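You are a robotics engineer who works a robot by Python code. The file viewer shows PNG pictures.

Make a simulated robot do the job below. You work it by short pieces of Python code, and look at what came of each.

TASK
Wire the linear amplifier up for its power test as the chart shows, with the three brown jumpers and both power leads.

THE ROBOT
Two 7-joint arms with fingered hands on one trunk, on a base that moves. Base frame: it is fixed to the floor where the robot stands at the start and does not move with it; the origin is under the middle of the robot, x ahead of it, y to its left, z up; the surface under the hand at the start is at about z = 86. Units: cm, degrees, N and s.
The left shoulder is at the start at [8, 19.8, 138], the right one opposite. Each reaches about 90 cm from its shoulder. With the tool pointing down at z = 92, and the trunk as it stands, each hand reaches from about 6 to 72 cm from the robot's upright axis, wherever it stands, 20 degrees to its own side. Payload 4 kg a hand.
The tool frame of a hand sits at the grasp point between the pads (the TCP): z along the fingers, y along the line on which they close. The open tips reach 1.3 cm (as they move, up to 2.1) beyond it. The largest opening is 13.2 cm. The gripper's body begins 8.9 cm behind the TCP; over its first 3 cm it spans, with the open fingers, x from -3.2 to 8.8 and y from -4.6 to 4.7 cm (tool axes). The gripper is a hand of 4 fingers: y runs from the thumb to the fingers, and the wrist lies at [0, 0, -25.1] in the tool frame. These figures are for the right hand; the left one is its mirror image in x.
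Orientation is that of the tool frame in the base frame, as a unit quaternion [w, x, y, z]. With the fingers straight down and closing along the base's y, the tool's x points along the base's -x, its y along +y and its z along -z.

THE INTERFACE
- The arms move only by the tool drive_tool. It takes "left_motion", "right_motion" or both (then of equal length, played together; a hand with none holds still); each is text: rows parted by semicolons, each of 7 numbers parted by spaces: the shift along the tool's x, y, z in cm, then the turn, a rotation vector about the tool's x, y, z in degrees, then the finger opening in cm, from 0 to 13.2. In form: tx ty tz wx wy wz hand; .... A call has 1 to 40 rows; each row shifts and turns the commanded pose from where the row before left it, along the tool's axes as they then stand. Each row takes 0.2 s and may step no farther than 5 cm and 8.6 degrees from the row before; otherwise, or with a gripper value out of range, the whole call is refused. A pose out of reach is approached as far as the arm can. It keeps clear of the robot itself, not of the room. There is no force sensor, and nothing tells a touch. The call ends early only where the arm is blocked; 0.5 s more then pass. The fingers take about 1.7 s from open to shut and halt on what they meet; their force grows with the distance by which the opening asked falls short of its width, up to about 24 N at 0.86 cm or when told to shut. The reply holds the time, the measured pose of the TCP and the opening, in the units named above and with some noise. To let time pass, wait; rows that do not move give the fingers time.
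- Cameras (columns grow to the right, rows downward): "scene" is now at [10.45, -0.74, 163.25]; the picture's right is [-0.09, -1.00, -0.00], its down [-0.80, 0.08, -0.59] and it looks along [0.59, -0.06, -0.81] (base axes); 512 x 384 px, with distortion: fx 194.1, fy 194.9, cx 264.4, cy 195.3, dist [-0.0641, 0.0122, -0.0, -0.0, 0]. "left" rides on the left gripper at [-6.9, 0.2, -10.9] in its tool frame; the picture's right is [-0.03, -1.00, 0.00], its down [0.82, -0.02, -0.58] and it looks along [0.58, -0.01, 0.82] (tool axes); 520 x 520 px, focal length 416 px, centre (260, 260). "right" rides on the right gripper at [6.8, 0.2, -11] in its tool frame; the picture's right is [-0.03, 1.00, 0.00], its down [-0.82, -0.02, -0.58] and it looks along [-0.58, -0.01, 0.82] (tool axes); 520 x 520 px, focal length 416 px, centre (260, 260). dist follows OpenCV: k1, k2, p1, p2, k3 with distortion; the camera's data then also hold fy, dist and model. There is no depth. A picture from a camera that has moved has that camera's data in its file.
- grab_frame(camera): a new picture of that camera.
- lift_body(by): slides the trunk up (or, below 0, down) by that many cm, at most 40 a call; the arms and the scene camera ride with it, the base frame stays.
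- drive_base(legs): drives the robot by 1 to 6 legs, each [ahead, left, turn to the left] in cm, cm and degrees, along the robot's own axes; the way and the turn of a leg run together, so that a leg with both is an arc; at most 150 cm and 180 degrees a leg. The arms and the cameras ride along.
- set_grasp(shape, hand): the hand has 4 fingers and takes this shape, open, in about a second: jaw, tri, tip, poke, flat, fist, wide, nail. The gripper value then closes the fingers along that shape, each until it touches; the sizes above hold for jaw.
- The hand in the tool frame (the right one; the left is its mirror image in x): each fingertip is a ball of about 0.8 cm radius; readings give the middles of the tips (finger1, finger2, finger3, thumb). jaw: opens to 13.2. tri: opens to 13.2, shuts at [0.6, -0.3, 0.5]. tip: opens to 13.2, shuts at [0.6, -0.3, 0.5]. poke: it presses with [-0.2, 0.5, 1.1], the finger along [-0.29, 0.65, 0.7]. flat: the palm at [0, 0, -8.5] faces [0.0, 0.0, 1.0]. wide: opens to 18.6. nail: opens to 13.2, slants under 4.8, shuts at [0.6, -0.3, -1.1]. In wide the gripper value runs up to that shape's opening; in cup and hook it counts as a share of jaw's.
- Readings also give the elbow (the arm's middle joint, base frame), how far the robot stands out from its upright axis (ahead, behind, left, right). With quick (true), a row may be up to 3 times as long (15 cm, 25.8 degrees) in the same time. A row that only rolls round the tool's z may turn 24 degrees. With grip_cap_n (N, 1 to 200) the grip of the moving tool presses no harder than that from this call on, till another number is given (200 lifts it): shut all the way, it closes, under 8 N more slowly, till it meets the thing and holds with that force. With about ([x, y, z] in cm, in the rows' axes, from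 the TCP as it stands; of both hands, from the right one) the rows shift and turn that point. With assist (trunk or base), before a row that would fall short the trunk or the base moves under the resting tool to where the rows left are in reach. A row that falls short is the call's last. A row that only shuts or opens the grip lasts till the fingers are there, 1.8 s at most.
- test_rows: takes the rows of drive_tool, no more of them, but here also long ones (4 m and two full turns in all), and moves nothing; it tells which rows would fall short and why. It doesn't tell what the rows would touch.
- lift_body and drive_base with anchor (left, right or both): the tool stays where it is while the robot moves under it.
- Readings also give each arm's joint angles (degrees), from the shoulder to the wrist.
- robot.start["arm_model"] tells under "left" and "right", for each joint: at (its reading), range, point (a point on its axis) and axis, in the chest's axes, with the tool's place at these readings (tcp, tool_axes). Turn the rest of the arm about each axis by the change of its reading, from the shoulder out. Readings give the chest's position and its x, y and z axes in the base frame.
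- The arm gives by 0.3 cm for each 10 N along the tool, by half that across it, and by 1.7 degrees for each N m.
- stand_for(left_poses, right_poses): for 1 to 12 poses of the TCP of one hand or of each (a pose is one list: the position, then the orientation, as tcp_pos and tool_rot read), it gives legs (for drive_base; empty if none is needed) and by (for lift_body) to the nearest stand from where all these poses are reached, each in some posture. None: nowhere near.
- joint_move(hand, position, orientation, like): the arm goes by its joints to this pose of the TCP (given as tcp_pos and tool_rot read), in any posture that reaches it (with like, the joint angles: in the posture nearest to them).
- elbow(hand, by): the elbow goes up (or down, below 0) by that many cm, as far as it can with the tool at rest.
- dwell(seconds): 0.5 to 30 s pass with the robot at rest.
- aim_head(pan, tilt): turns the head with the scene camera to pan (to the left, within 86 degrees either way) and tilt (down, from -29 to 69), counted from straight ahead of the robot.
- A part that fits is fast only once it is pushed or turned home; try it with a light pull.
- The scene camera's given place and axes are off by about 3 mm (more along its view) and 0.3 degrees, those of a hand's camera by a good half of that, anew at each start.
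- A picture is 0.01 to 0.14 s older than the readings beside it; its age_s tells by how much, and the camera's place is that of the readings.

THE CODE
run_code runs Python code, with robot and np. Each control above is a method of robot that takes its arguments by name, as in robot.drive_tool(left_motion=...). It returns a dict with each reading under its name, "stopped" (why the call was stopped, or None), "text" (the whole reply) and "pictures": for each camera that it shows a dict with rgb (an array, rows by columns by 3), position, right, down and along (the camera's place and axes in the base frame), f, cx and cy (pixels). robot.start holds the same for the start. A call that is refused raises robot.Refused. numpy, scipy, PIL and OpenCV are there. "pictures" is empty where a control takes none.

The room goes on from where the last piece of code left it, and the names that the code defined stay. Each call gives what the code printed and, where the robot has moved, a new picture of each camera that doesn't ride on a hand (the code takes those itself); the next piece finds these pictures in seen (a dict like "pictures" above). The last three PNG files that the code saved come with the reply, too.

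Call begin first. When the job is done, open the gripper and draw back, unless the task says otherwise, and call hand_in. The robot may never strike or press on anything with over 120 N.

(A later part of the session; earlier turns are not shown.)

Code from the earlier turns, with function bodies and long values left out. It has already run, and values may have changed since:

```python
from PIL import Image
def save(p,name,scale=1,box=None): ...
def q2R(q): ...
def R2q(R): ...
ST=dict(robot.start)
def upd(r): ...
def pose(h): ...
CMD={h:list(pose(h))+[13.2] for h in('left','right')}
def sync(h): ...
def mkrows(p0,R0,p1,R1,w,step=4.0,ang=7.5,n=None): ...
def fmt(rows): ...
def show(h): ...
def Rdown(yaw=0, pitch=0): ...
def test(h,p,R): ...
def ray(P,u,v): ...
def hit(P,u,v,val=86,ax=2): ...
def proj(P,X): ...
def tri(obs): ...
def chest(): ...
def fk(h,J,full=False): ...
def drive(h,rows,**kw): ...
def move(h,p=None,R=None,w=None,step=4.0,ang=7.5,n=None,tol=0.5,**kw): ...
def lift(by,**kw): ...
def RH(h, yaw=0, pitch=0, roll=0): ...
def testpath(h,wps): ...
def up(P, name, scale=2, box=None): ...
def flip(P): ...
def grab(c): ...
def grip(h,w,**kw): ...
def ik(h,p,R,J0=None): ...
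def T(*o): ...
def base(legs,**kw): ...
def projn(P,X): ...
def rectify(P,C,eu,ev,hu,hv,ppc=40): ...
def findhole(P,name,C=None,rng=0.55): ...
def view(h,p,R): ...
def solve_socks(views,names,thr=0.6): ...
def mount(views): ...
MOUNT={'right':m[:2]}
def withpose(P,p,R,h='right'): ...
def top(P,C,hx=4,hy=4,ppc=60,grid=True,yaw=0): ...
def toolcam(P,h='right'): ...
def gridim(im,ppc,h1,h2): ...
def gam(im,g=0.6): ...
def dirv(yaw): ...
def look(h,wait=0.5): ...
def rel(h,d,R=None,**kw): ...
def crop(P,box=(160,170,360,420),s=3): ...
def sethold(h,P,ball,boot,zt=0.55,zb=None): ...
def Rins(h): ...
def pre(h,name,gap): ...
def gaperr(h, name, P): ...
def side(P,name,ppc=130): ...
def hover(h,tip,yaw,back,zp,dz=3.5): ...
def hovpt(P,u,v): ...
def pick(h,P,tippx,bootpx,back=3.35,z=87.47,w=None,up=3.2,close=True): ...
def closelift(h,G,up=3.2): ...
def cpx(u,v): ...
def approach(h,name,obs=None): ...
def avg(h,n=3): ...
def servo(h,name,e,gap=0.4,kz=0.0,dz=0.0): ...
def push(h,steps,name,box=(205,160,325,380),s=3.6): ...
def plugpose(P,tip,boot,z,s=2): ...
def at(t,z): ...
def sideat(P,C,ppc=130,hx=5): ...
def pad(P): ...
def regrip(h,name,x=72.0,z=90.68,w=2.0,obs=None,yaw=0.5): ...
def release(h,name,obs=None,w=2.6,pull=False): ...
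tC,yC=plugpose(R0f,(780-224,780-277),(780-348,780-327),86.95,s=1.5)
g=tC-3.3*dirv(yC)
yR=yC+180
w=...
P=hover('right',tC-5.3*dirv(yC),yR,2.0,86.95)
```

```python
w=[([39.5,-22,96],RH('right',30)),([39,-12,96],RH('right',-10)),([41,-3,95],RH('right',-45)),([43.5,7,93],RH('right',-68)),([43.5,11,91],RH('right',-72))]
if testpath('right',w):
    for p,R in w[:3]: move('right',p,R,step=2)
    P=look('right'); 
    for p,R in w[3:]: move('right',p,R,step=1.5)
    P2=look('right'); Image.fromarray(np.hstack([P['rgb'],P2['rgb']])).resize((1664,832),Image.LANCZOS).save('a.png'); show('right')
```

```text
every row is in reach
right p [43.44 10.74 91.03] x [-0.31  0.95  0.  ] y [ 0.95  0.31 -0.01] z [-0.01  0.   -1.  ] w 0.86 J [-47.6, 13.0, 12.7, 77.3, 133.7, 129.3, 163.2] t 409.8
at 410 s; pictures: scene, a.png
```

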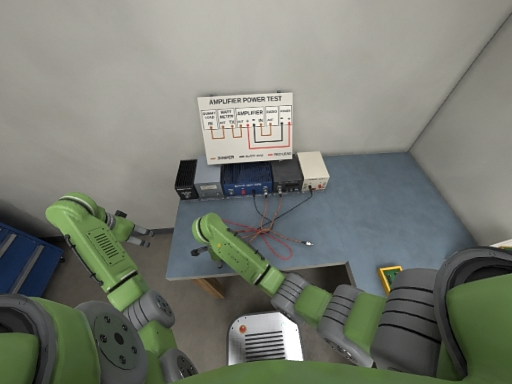

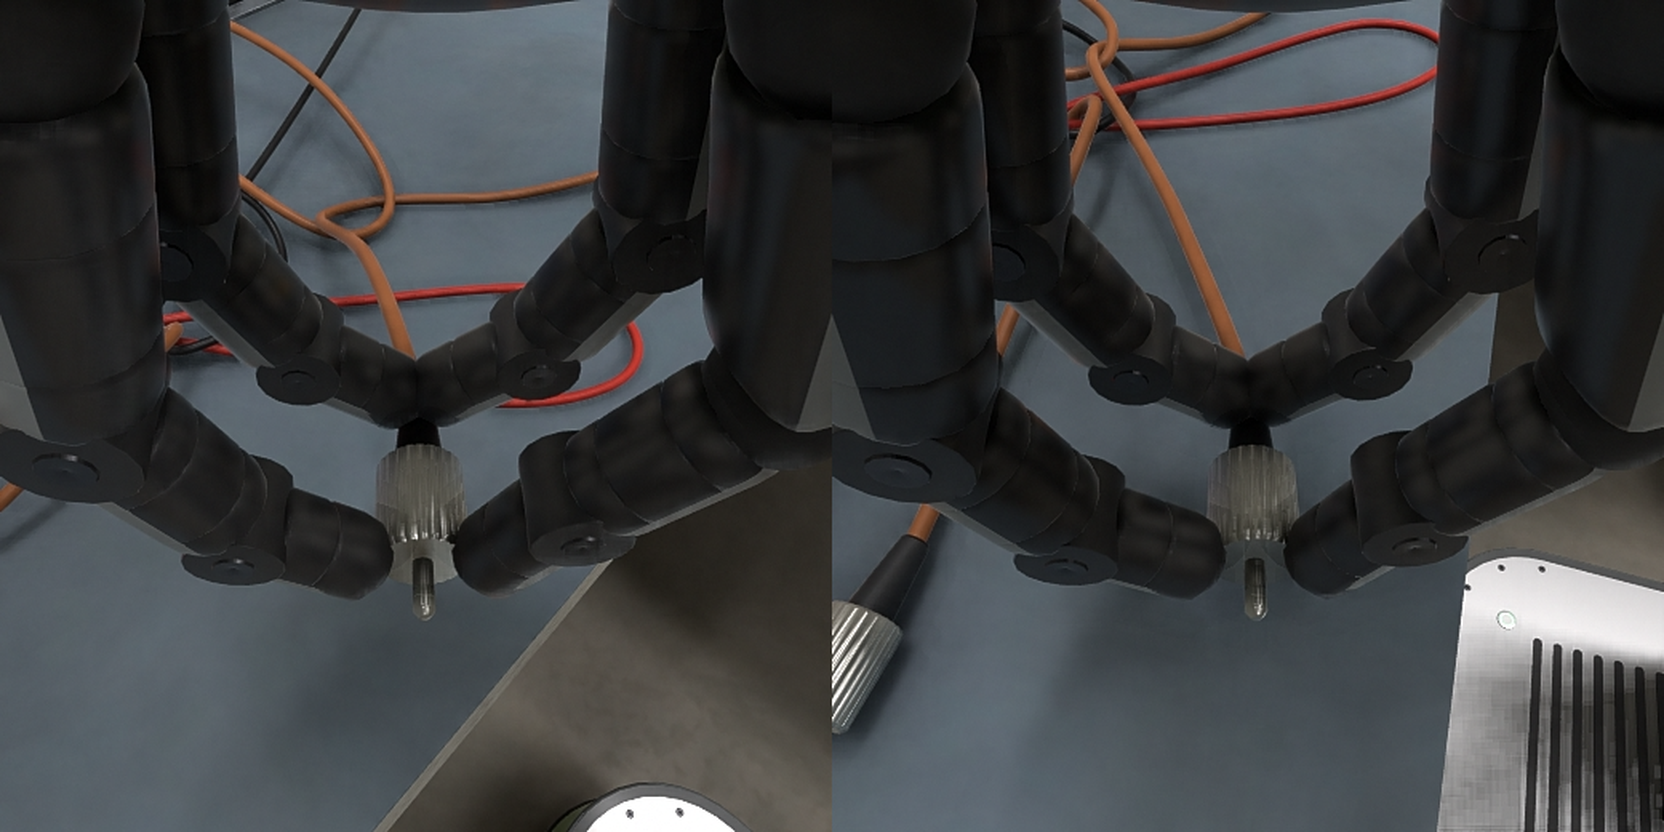

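```python
move('right',[44.3,11,89],RH('right',-72),step=1); move('right',[44.3,10.5,87.55],step=0.5)
grip('right',2.6); upd(robot.dwell(seconds=1)); P=look('right'); rel('right',[0,0,6],step=1.5); P2=look('right',1.0)
Image.fromarray(np.hstack([P['rgb'],P2['rgb']])).resize((1664,832),Image.LANCZOS).save('a.png')
move('right',[46,-5,101],RH('right',-20),w=13.2); move('right',[50,-12,100],RH('right',0)); P3=look('right'); save(P3,'b.png',2)
```

```text
at 421 s; pictures: scene, a.png, b.png
```

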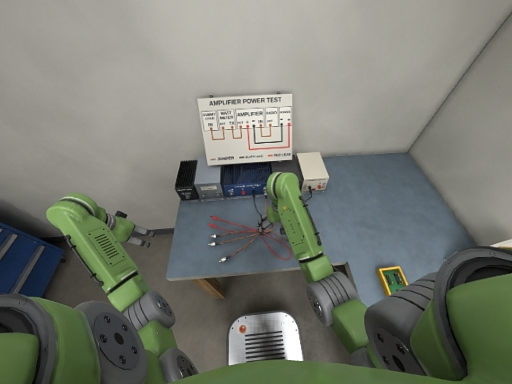

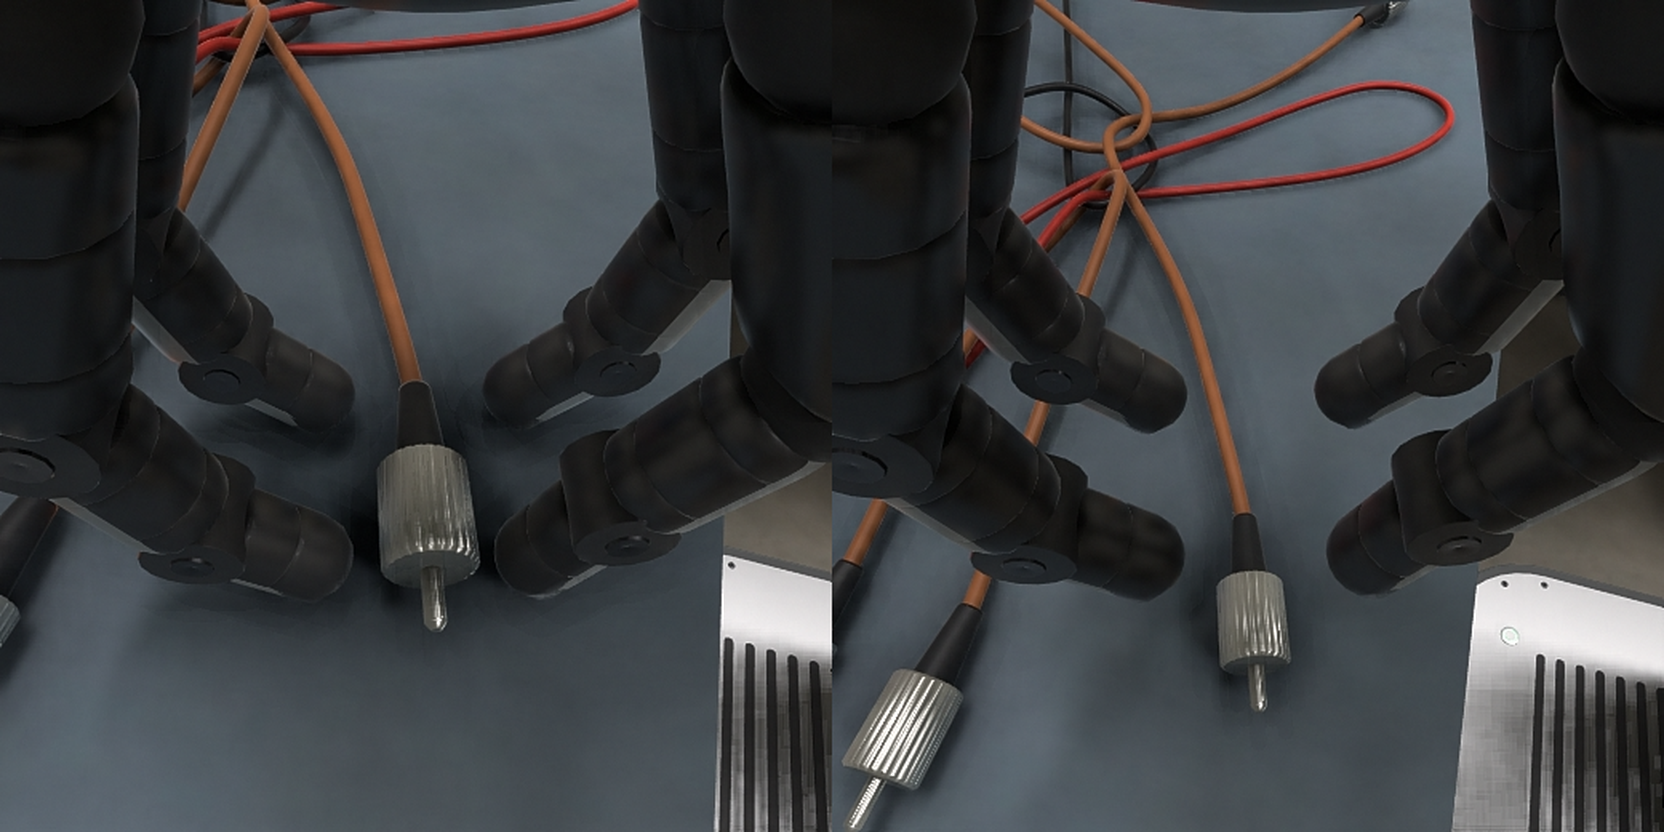

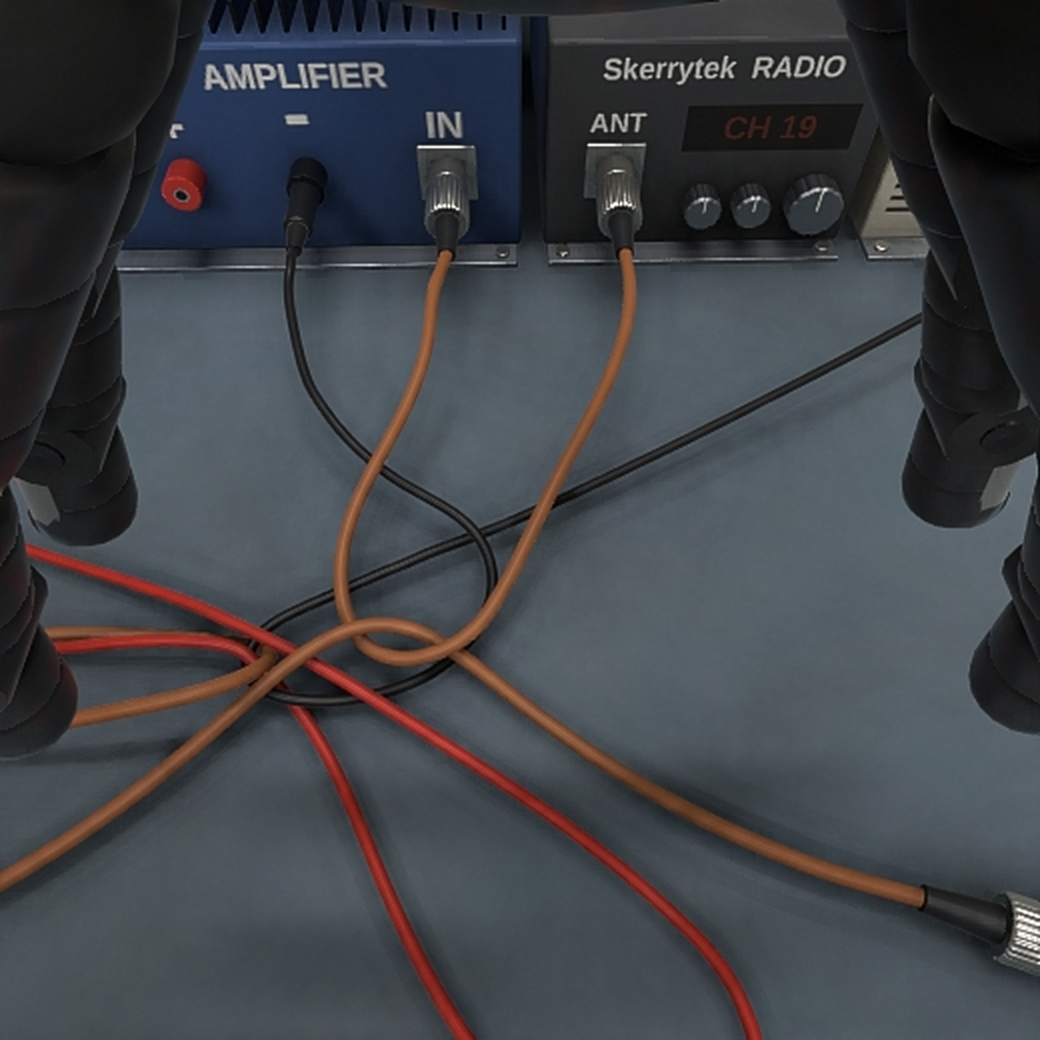

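```python
t1,y1=plugpose(P2,(1258-832,711),(1245-832,515),86.95,s=1.6)
move('right',[50,-22,102],RH('right',20,3))
Lp=look('left'); mp=Lp['tcp'][1].T@(Lp['position']-Lp['tcp'][0]); mR=Lp['tcp'][1].T@np.array([Lp['right'],Lp['down'],Lp['along']]).T; MOUNT['left']=(mp,mR); print(mp,mR, Lp['tcp'][0]-CMD['left'][0])
g=t1-3.3*dirv(y1)
w=[([47,25,100],RH('left',50,3)),(at(g,96),RH('left',y1)),(at(g,87.4),RH('left',y1))]
if testpath('left',w):
    move('left',*w[0],w=2.7); move('left',*w[1]); P=hover('left',t1,y1,3.3,86.95); show('left')
```

```text
tip [42.97 13.34 86.95] yaw 110.0 len 5.34
[ -6.86   0.23 -10.9 ] [[ 0.03 -0.82  0.58]
 [ 1.    0.02 -0.01]
 [-0.    0.58  0.82]] [0.4  0.16 0.2 ]
every row is in reach
  err [ 0.58  0.37 -0.07] 0.4
read-cmd [ 0.22  0.09 -0.06] 2.68
left p [44.32 10.33 90.89] x [-0.34  0.94 -0.  ] y [ 0.94  0.34 -0.01] z [-0.01 -0.   -1.  ] w 2.68 J [-11.9, -8.5, 10.6, 105.9, 127.5, 138.2, 159.3] t 429.4
at 429 s; pictures: scene, a.png
```

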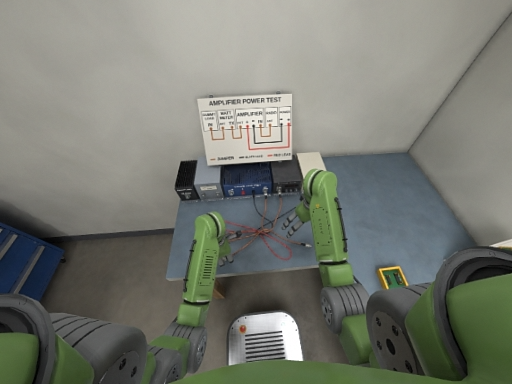

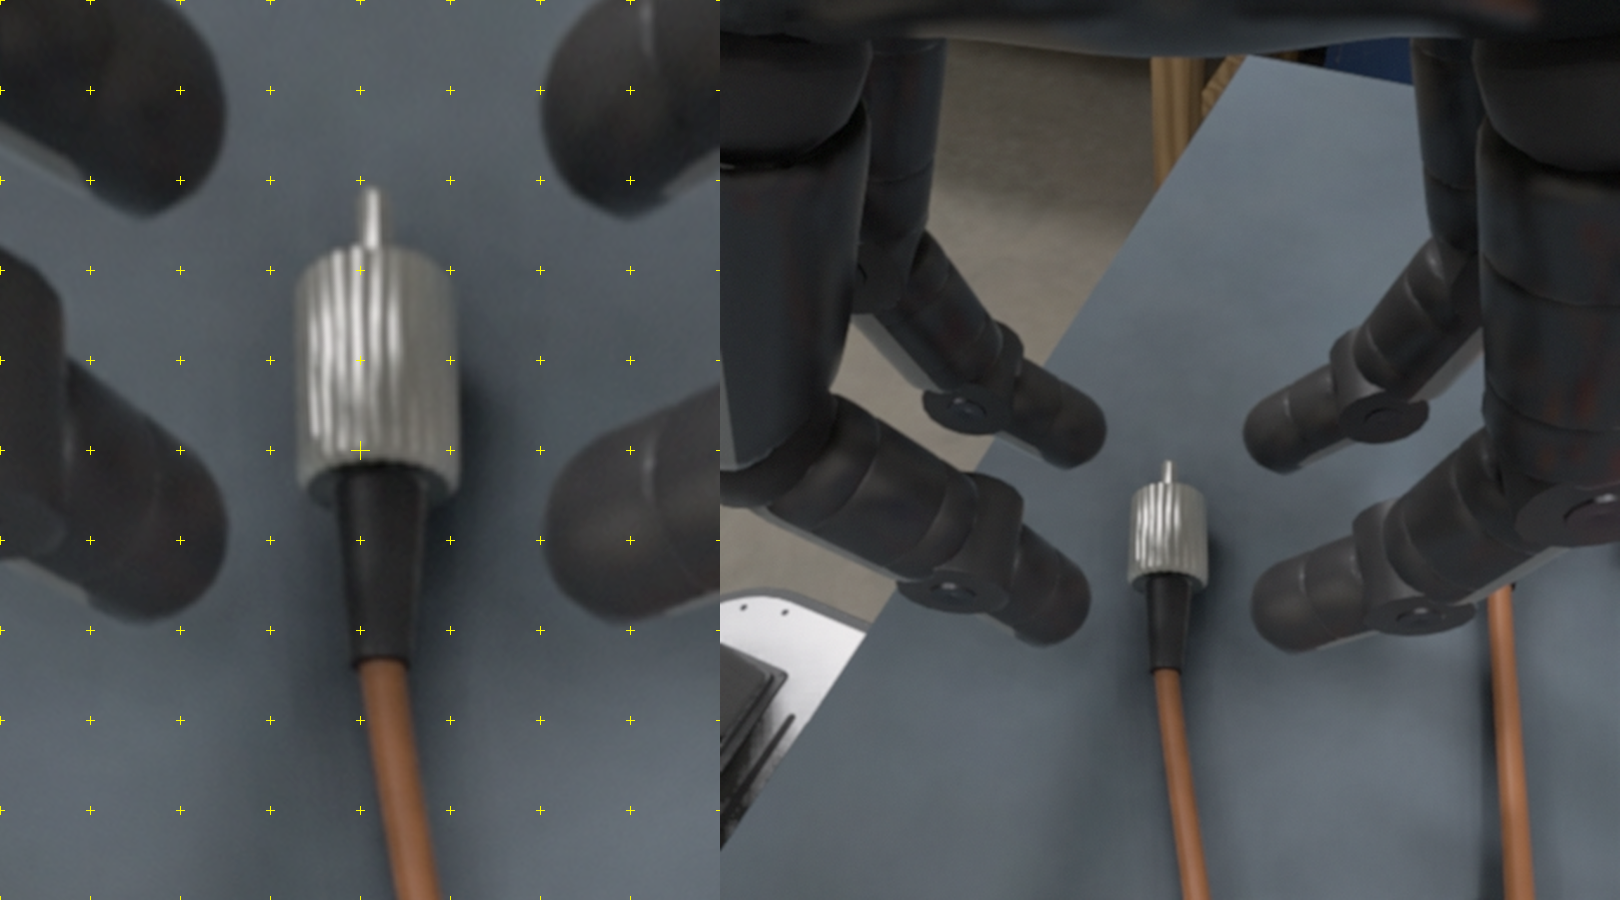

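```python
CMD['left'][0]=CMD['left'][0]+np.array([0.35,0.15,0.0])
G=pick('left',P,(372,185),(381,665),back=3.3,z=87.5,close=False); pad(G)
```

```text
tip [43.12 13.33 86.95] yaw 111.1 len 5.33
down [44.42 10.3  87.53]
at 432 s; pictures: scene, b.png
```

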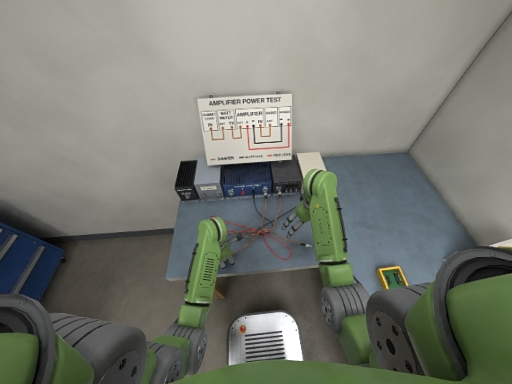

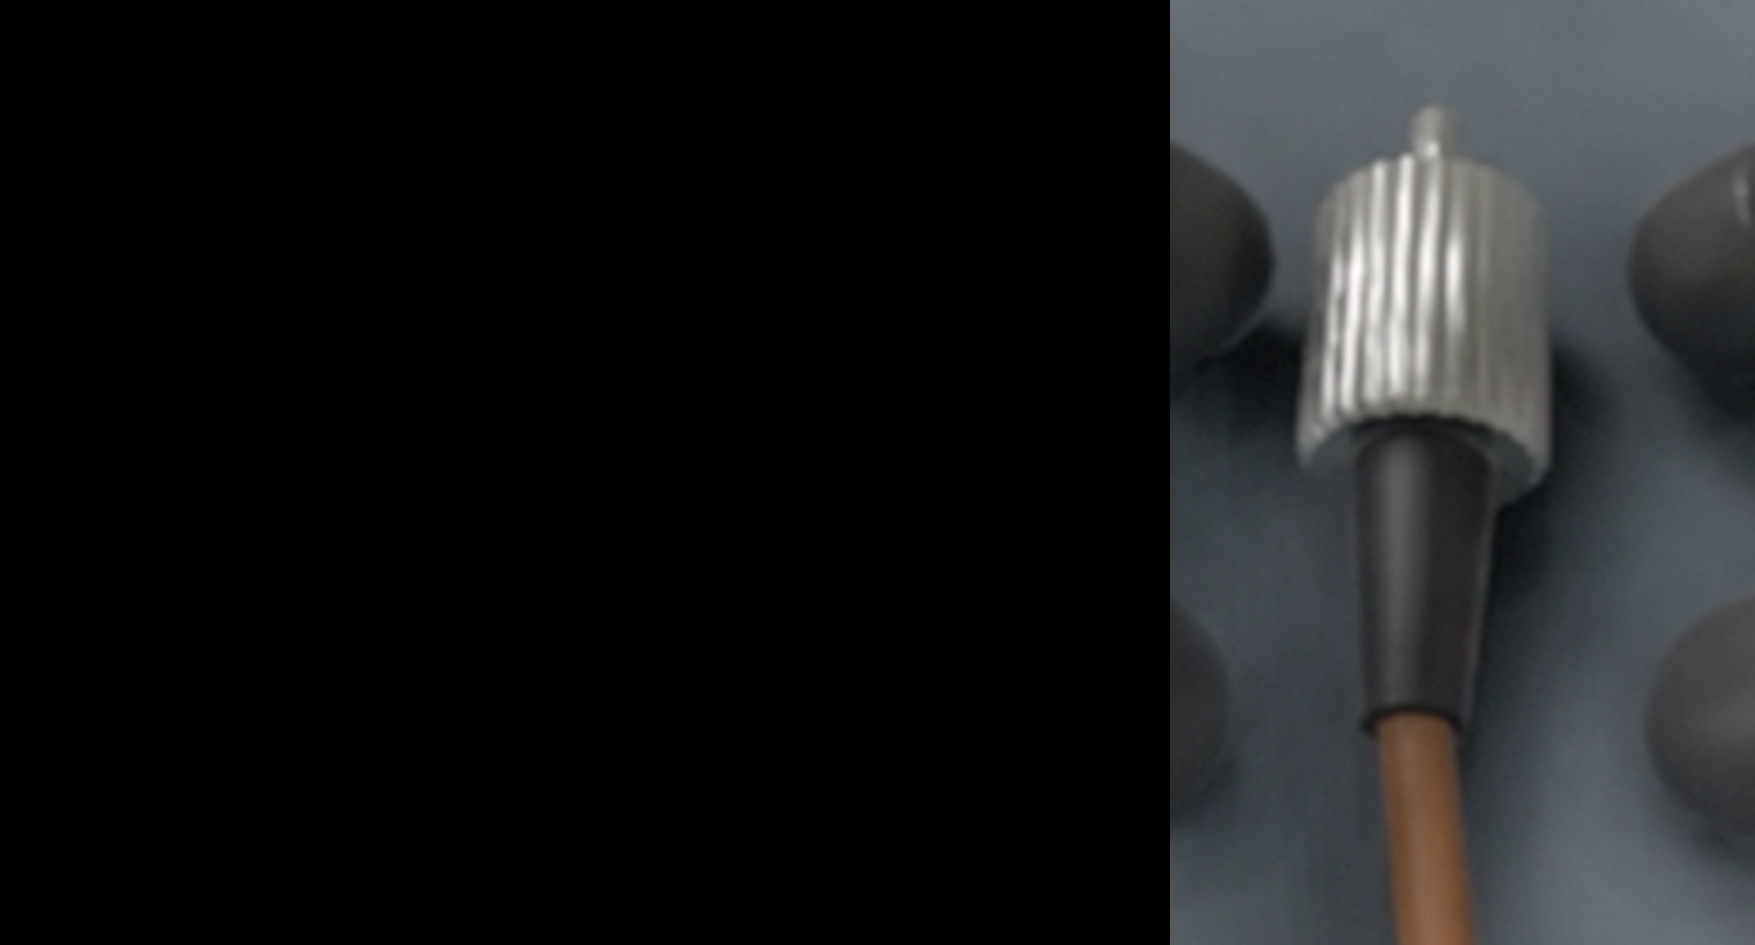

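```python
rel('left',0.15*dirv(111),step=0.3); G=look('left'); G2=closelift('left',G,up=4)
move('right',[46,-19,101],RH('right',35,3))
fr=[look('right')]
for p,yaw in (([44,16,94],105),([44,21,96],102),([44,25,97],100)):
    move('left',p,RH('left',yaw),step=1); fr.append(look('right'))
Image.fromarray(np.vstack([np.hstack([f['rgb'] for f in fr[:2]]),np.hstack([f['rgb'] for f in fr[2:]])])).resize((1400,1400),Image.LANCZOS).save('b.png')
```

```text
0.77 [[-1.8, 0.87, 0.45], [1.8, 1.35, 0.51], [1.82, -1.44, 0.39], [-1.8, -0.81, 0.43]]
at 446 s; pictures: scene, a.png, b.png
```

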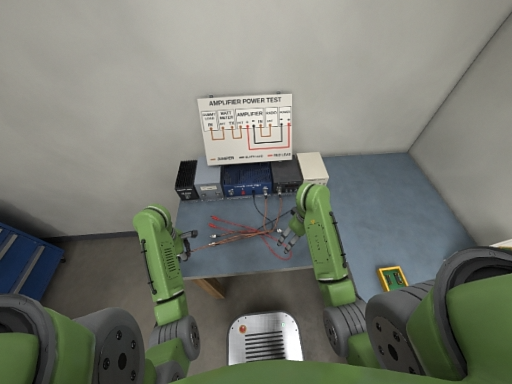

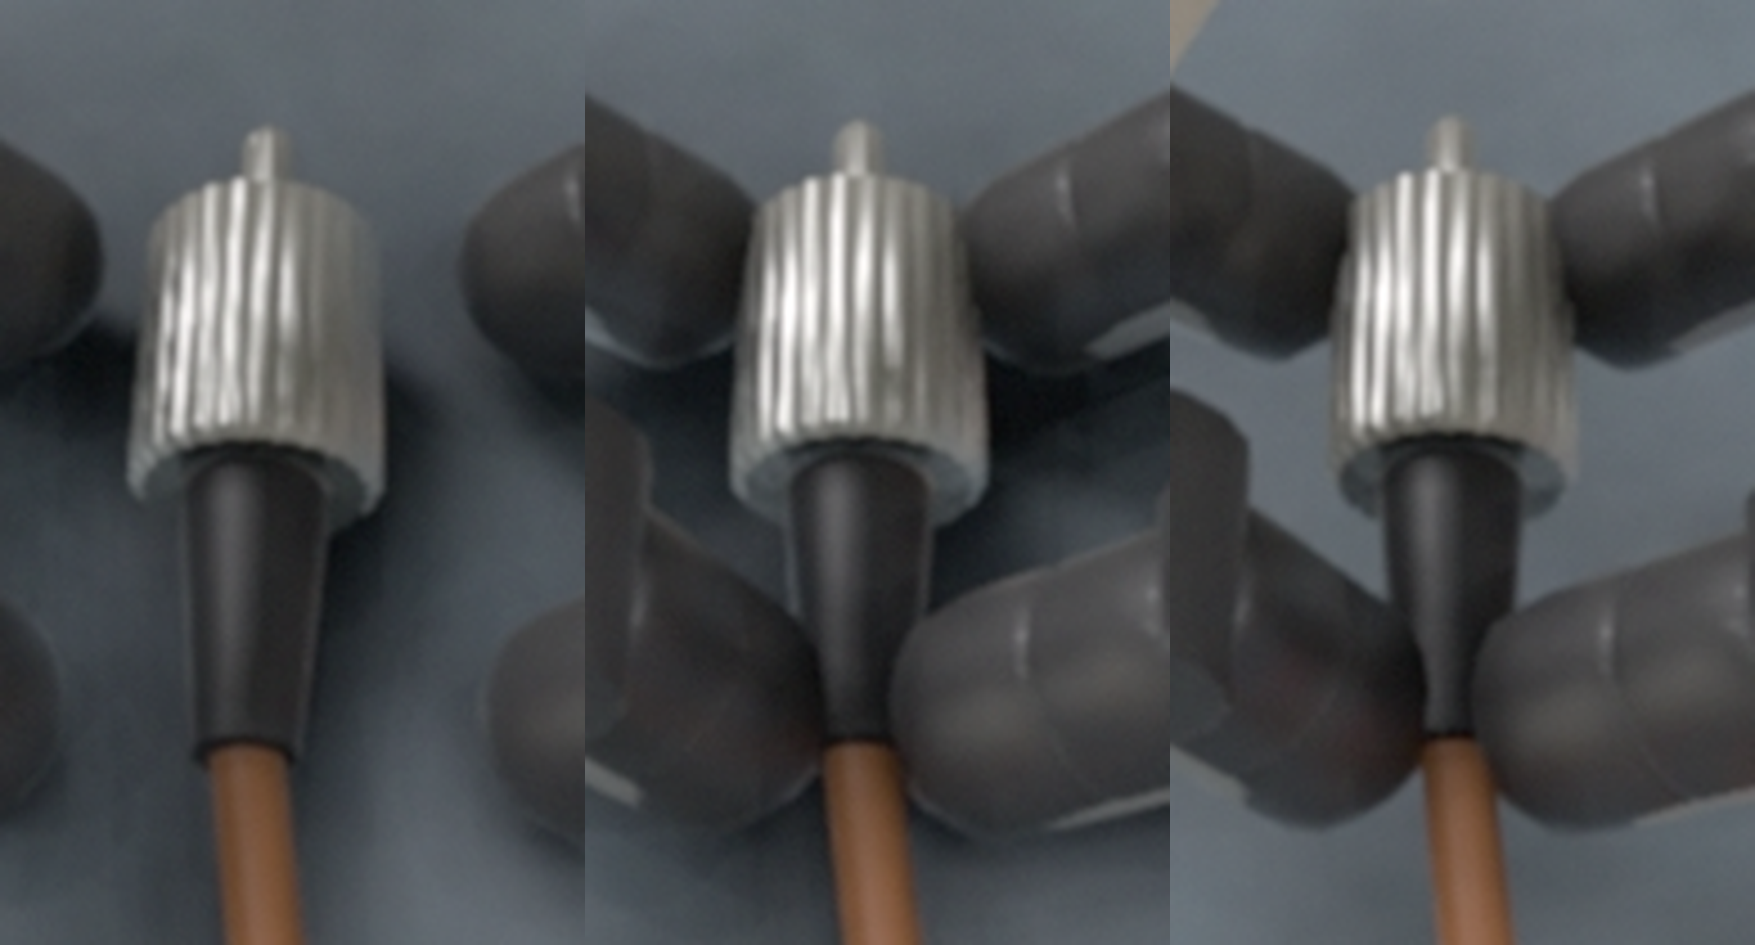

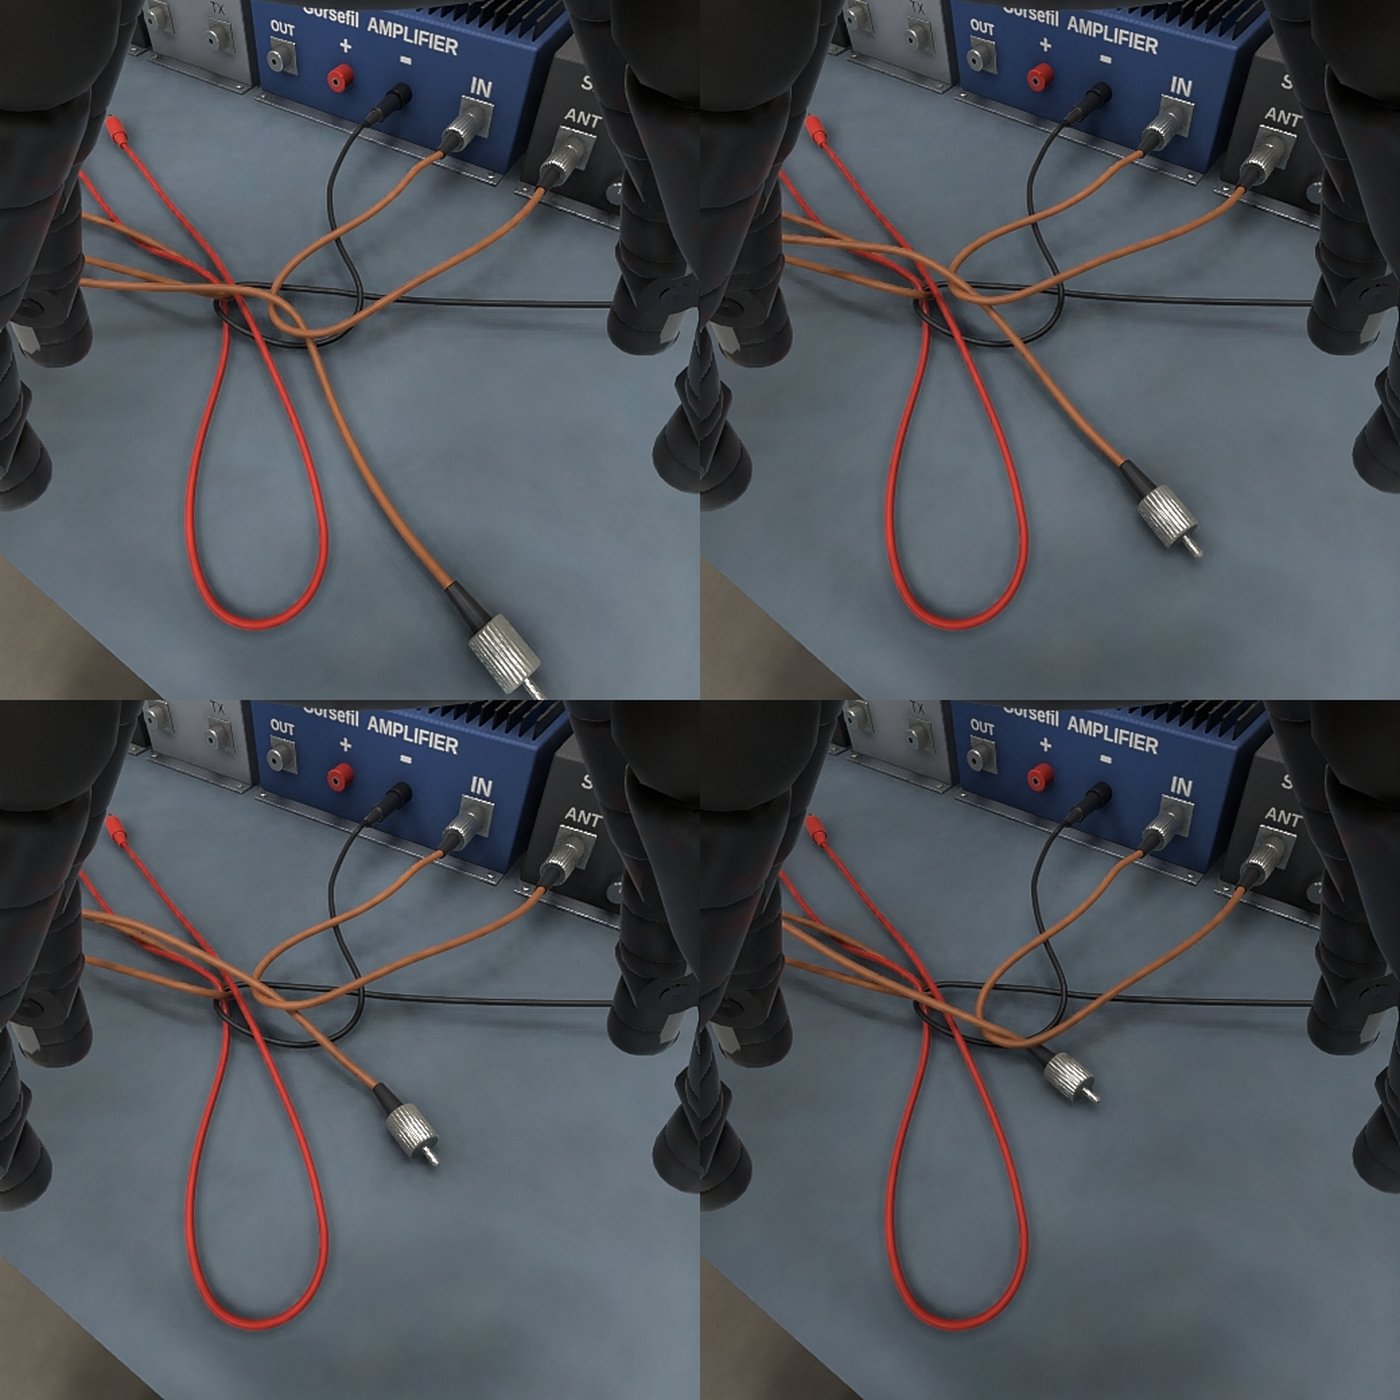

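```python
def quad(fr,name='b.png',box=None):
    ims=[f['rgb'] if box is None else f['rgb'][box[1]:box[3],box[0]:box[2]] for f in fr]
    Image.fromarray(np.vstack([np.hstack(ims[:2]),np.hstack(ims[2:])])).resize((1400,1400),Image.LANCZOS).save(name)
fr=[]
for p,yaw in (([44,26.5,99.5],100),([44,28,102],100),([44,30,103.5],100),([44,32.5,104],100)):
    move('left',p,RH('left',yaw,5),step=0.7); fr.append(look('right'))
quad(fr,box=(80,40,440,400))
```

```text
at 453 s; pictures: scene, b.png
```

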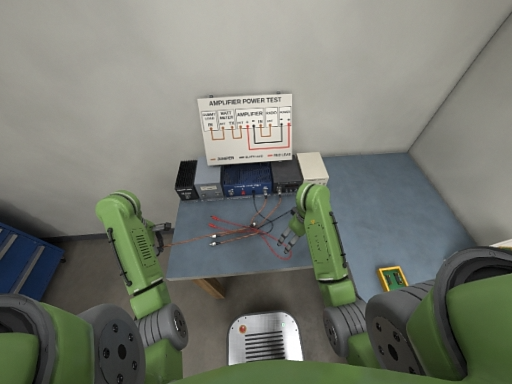

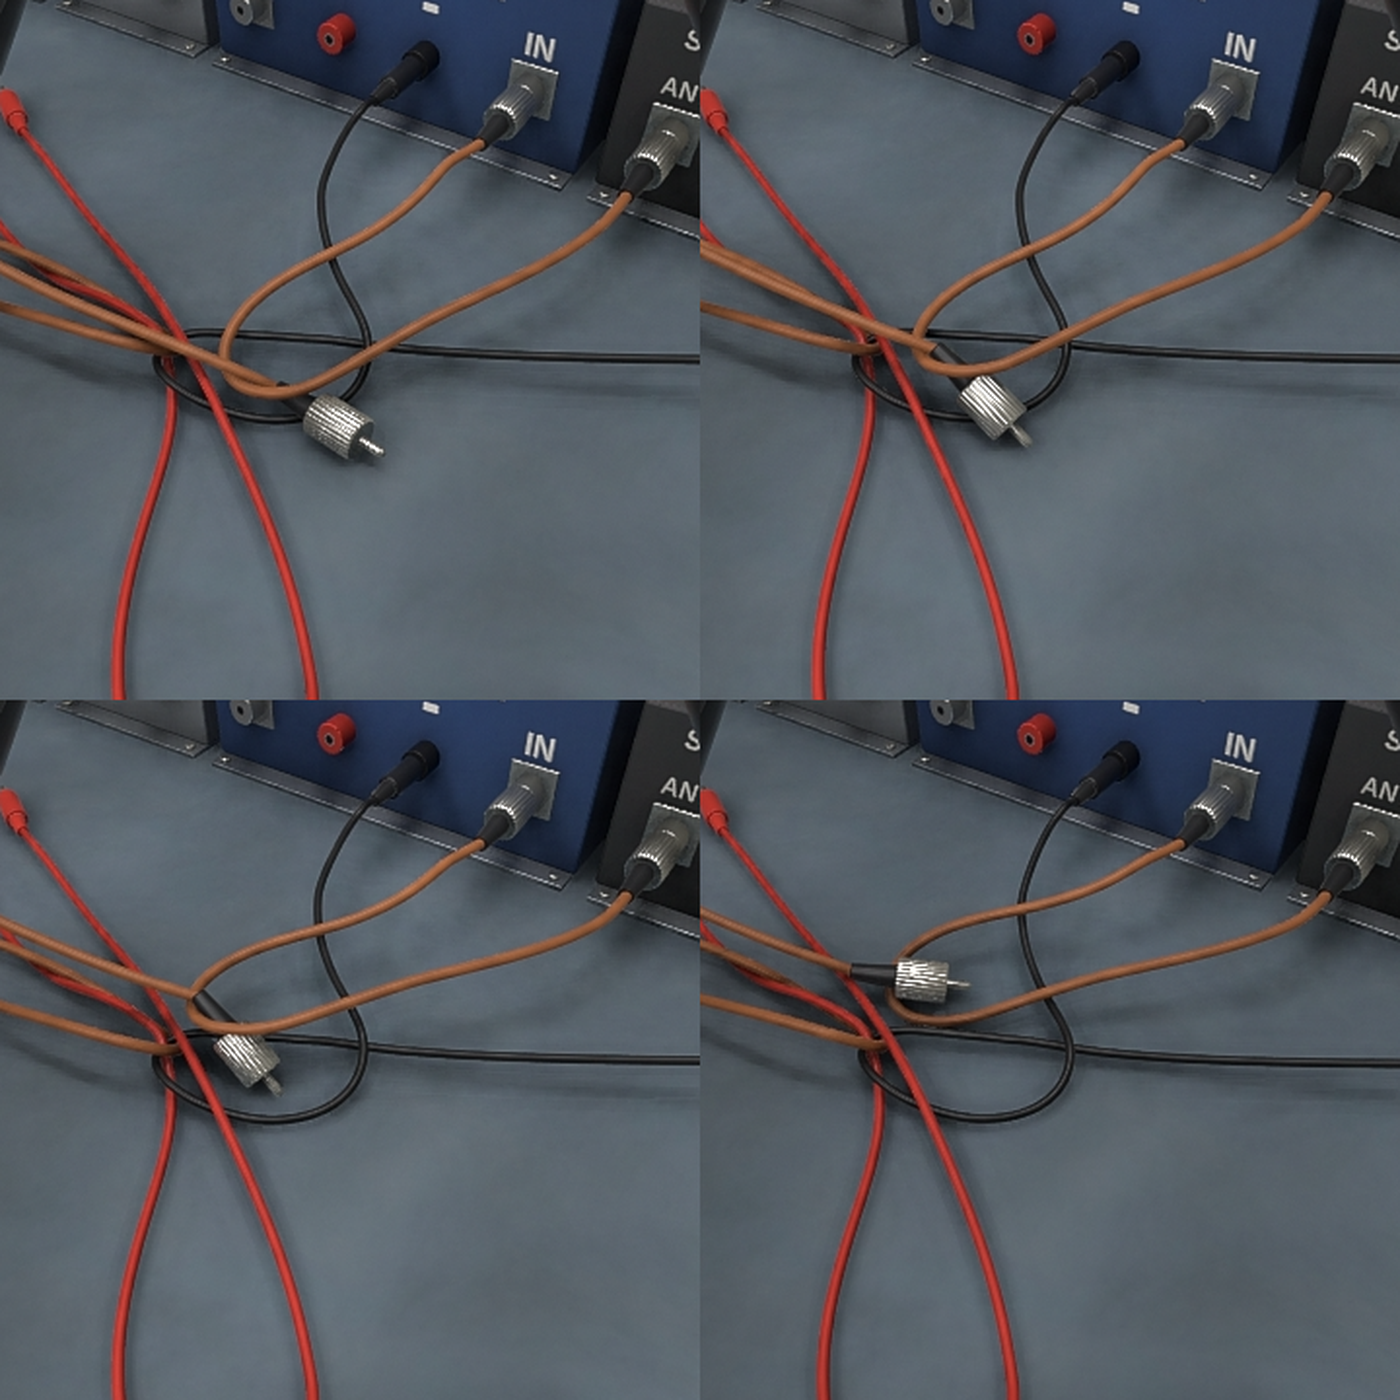

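```python
w=[([44,31,110],RH('left',100,15)),([44,30.5,114],RH('left',100,22)),([44,31,117],RH('left',100,28)),([43,33,118],RH('left',100,30))]
if testpath('left',w):
    fr=[]
    for p,R in w: move('left',p,R,step=0.8); fr.append(look('right'))
    quad(fr,box=(60,40,420,400))
```

```text
left hand would fall short: row 1, 2, 3, 4 (row 1: the arm would meet the robot's body; short by 0.8 cm and 1.0 degrees; no clear posture reaches the last pose from here; it does with the base -10.0 cm ahead and 0.0 to the left; it does with the tool turned by [12.0, -7.0, -5.0] degrees about the base axes; with assist the robot looks for a place from which the rows are in reach)
at 453 s; pictures: scene
```

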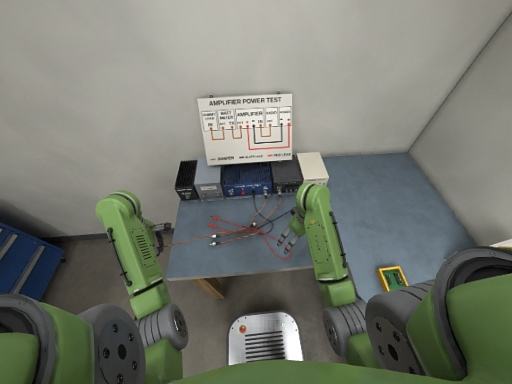

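```python
w=[([44,31,110],RH('left',100,15,-15)),([44,30.5,114],RH('left',100,22,-25)),([44,31,117],RH('left',100,28,-32)),([43,33,118],RH('left',100,30,-35))]
if testpath('left',w):
    fr=[]
    for p,R in w: move('left',p,R,step=0.8,ang=3); fr.append(look('right'))
    quad(fr,box=(60,40,420,400))
```

```text
every row is in reach
STOPPED: stopped in row 1 (left hand): the arm was blocked (arm near the robot's body); the commanded pose is now the measured one
!! ["stopped in row 1 (left hand): the arm was blocked (arm near the robot's body); the commanded pose is now the measured one"]
  err [ 0.06  0.35 -4.24] 12.2
STOPPED: stopped in row 1 (left hand): the arm was blocked (arm near the robot's body); the commanded pose is now the measured one
!! ["stopped in row 1 (left hand): the arm was blocked (arm near the robot's body); the commanded pose is now the measured one"]
  err [ 0.06 -0.15 -7.24] 21.4
STOPPED: stopped in row 2 (left hand): the arm was blocked (arm near the robot's body); the commanded pose is now the measured one
!! ["stopped in row 2 (left hand): the arm was blocked (arm near the robot's body); the commanded pose is now the measured one"]
  err [ 1.1  -2.13 -8.21] 25.1
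at 459 s; pictures: scene, b.png
```

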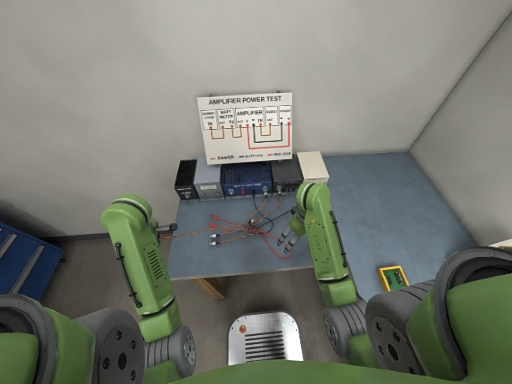

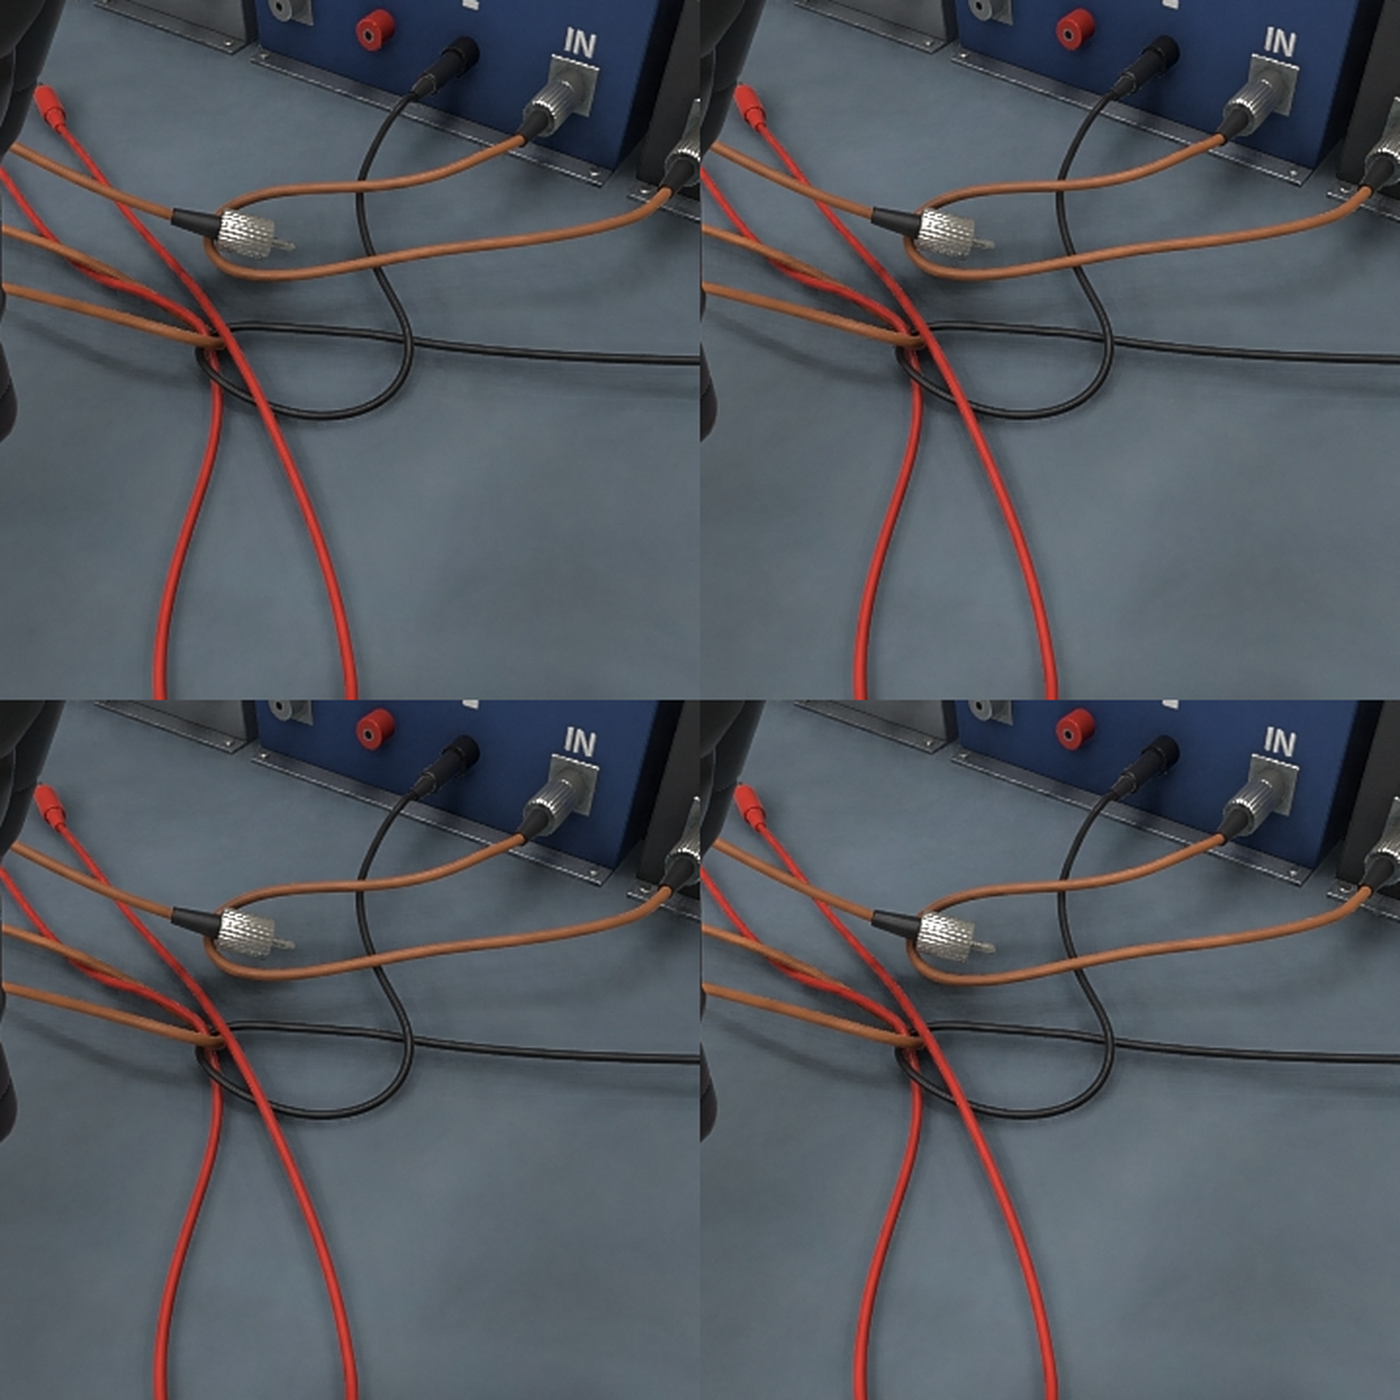

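```python
_move=move
class Halt(Exception): pass
def move(h,*a,**k):
    out=_move(h,*a,**k)
    if out.get('stopped') or 'short' in out['text']: raise Halt('halted')
    return out
show('left'); print(ST['left_elbow'],ST['chest position'],ST['trunk travel left (down, up)'])
print(fk('left',ST['left_joint angles'],True)[2])
P=look('left'); save(P,'a.png',1.5)
p0,R0=pose('left')
testpath('left',[(p0+[2,3,-2],R0),(p0+[3,8,-3],R0)])
```

```text
left p [ 44.08  30.86 109.79] x [-0.17  0.95  0.26] y [0.96 0.11 0.25] z [ 0.21  0.29 -0.93] w 0.77 J [14.5, -41.6, 70.7, 99.0, 108.7, 144.1, 109.2] t 459.4
[13.49, 16.86, 117.31] [5.34, -2.92, 142.77] [-83.7, 0.3]
[[ 13.18  16.89 152.78]
 [ 13.17  16.89 142.77]
 [  2.38  14.06 130.22]
 [ 13.33  16.91 117.29]
 [ 22.91  19.42 120.48]
 [ 38.71  23.55 133.28]
 [ 40.19  25.59 126.75]]
every row is in reach
at 460 s; pictures: scene, a.png
```

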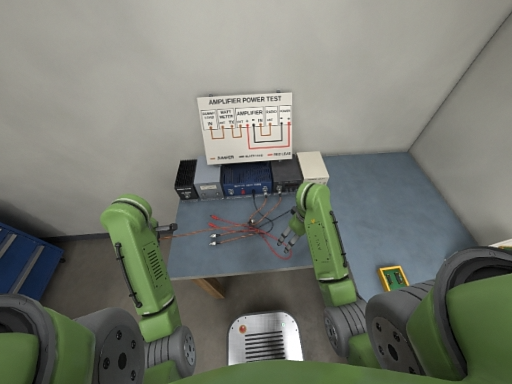

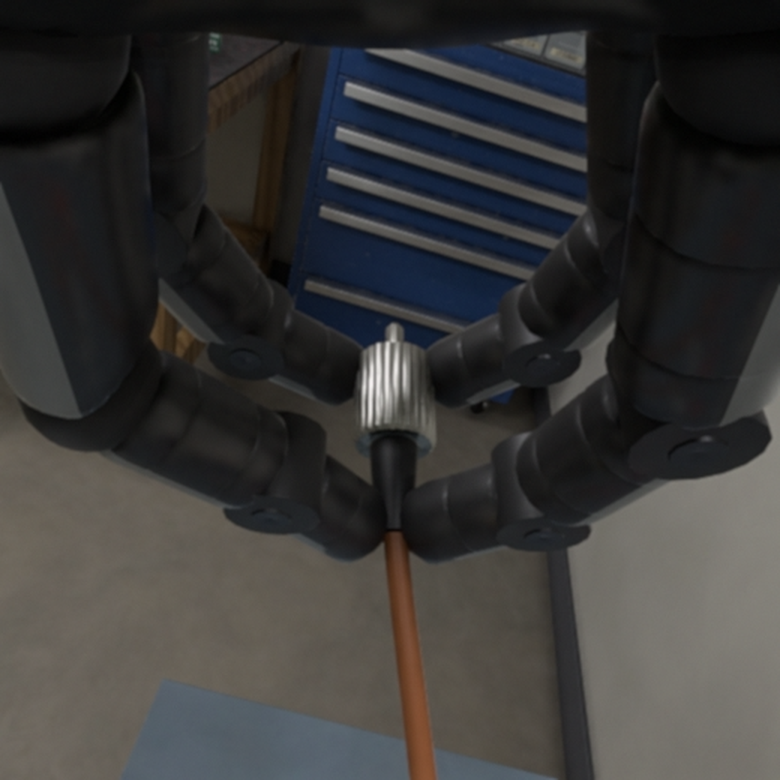

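```python
fr=[]
for d in ([2.5,2,0],[2,2,0.5],[1,2,0.5],[0,2,0.5]):
    rel('left',d,step=0.7); fr.append(look('right'))
quad(fr,box=(60,40,420,400)); show('left')
```

```text
left p [ 49.49  38.77 111.59] x [-0.17  0.95  0.26] y [0.96 0.1  0.25] z [ 0.21  0.29 -0.93] w 0.77 J [25.1, -22.6, 69.9, 82.1, 113.2, 142.7, 101.4] t 467.6
at 468 s; pictures: scene, b.png
```

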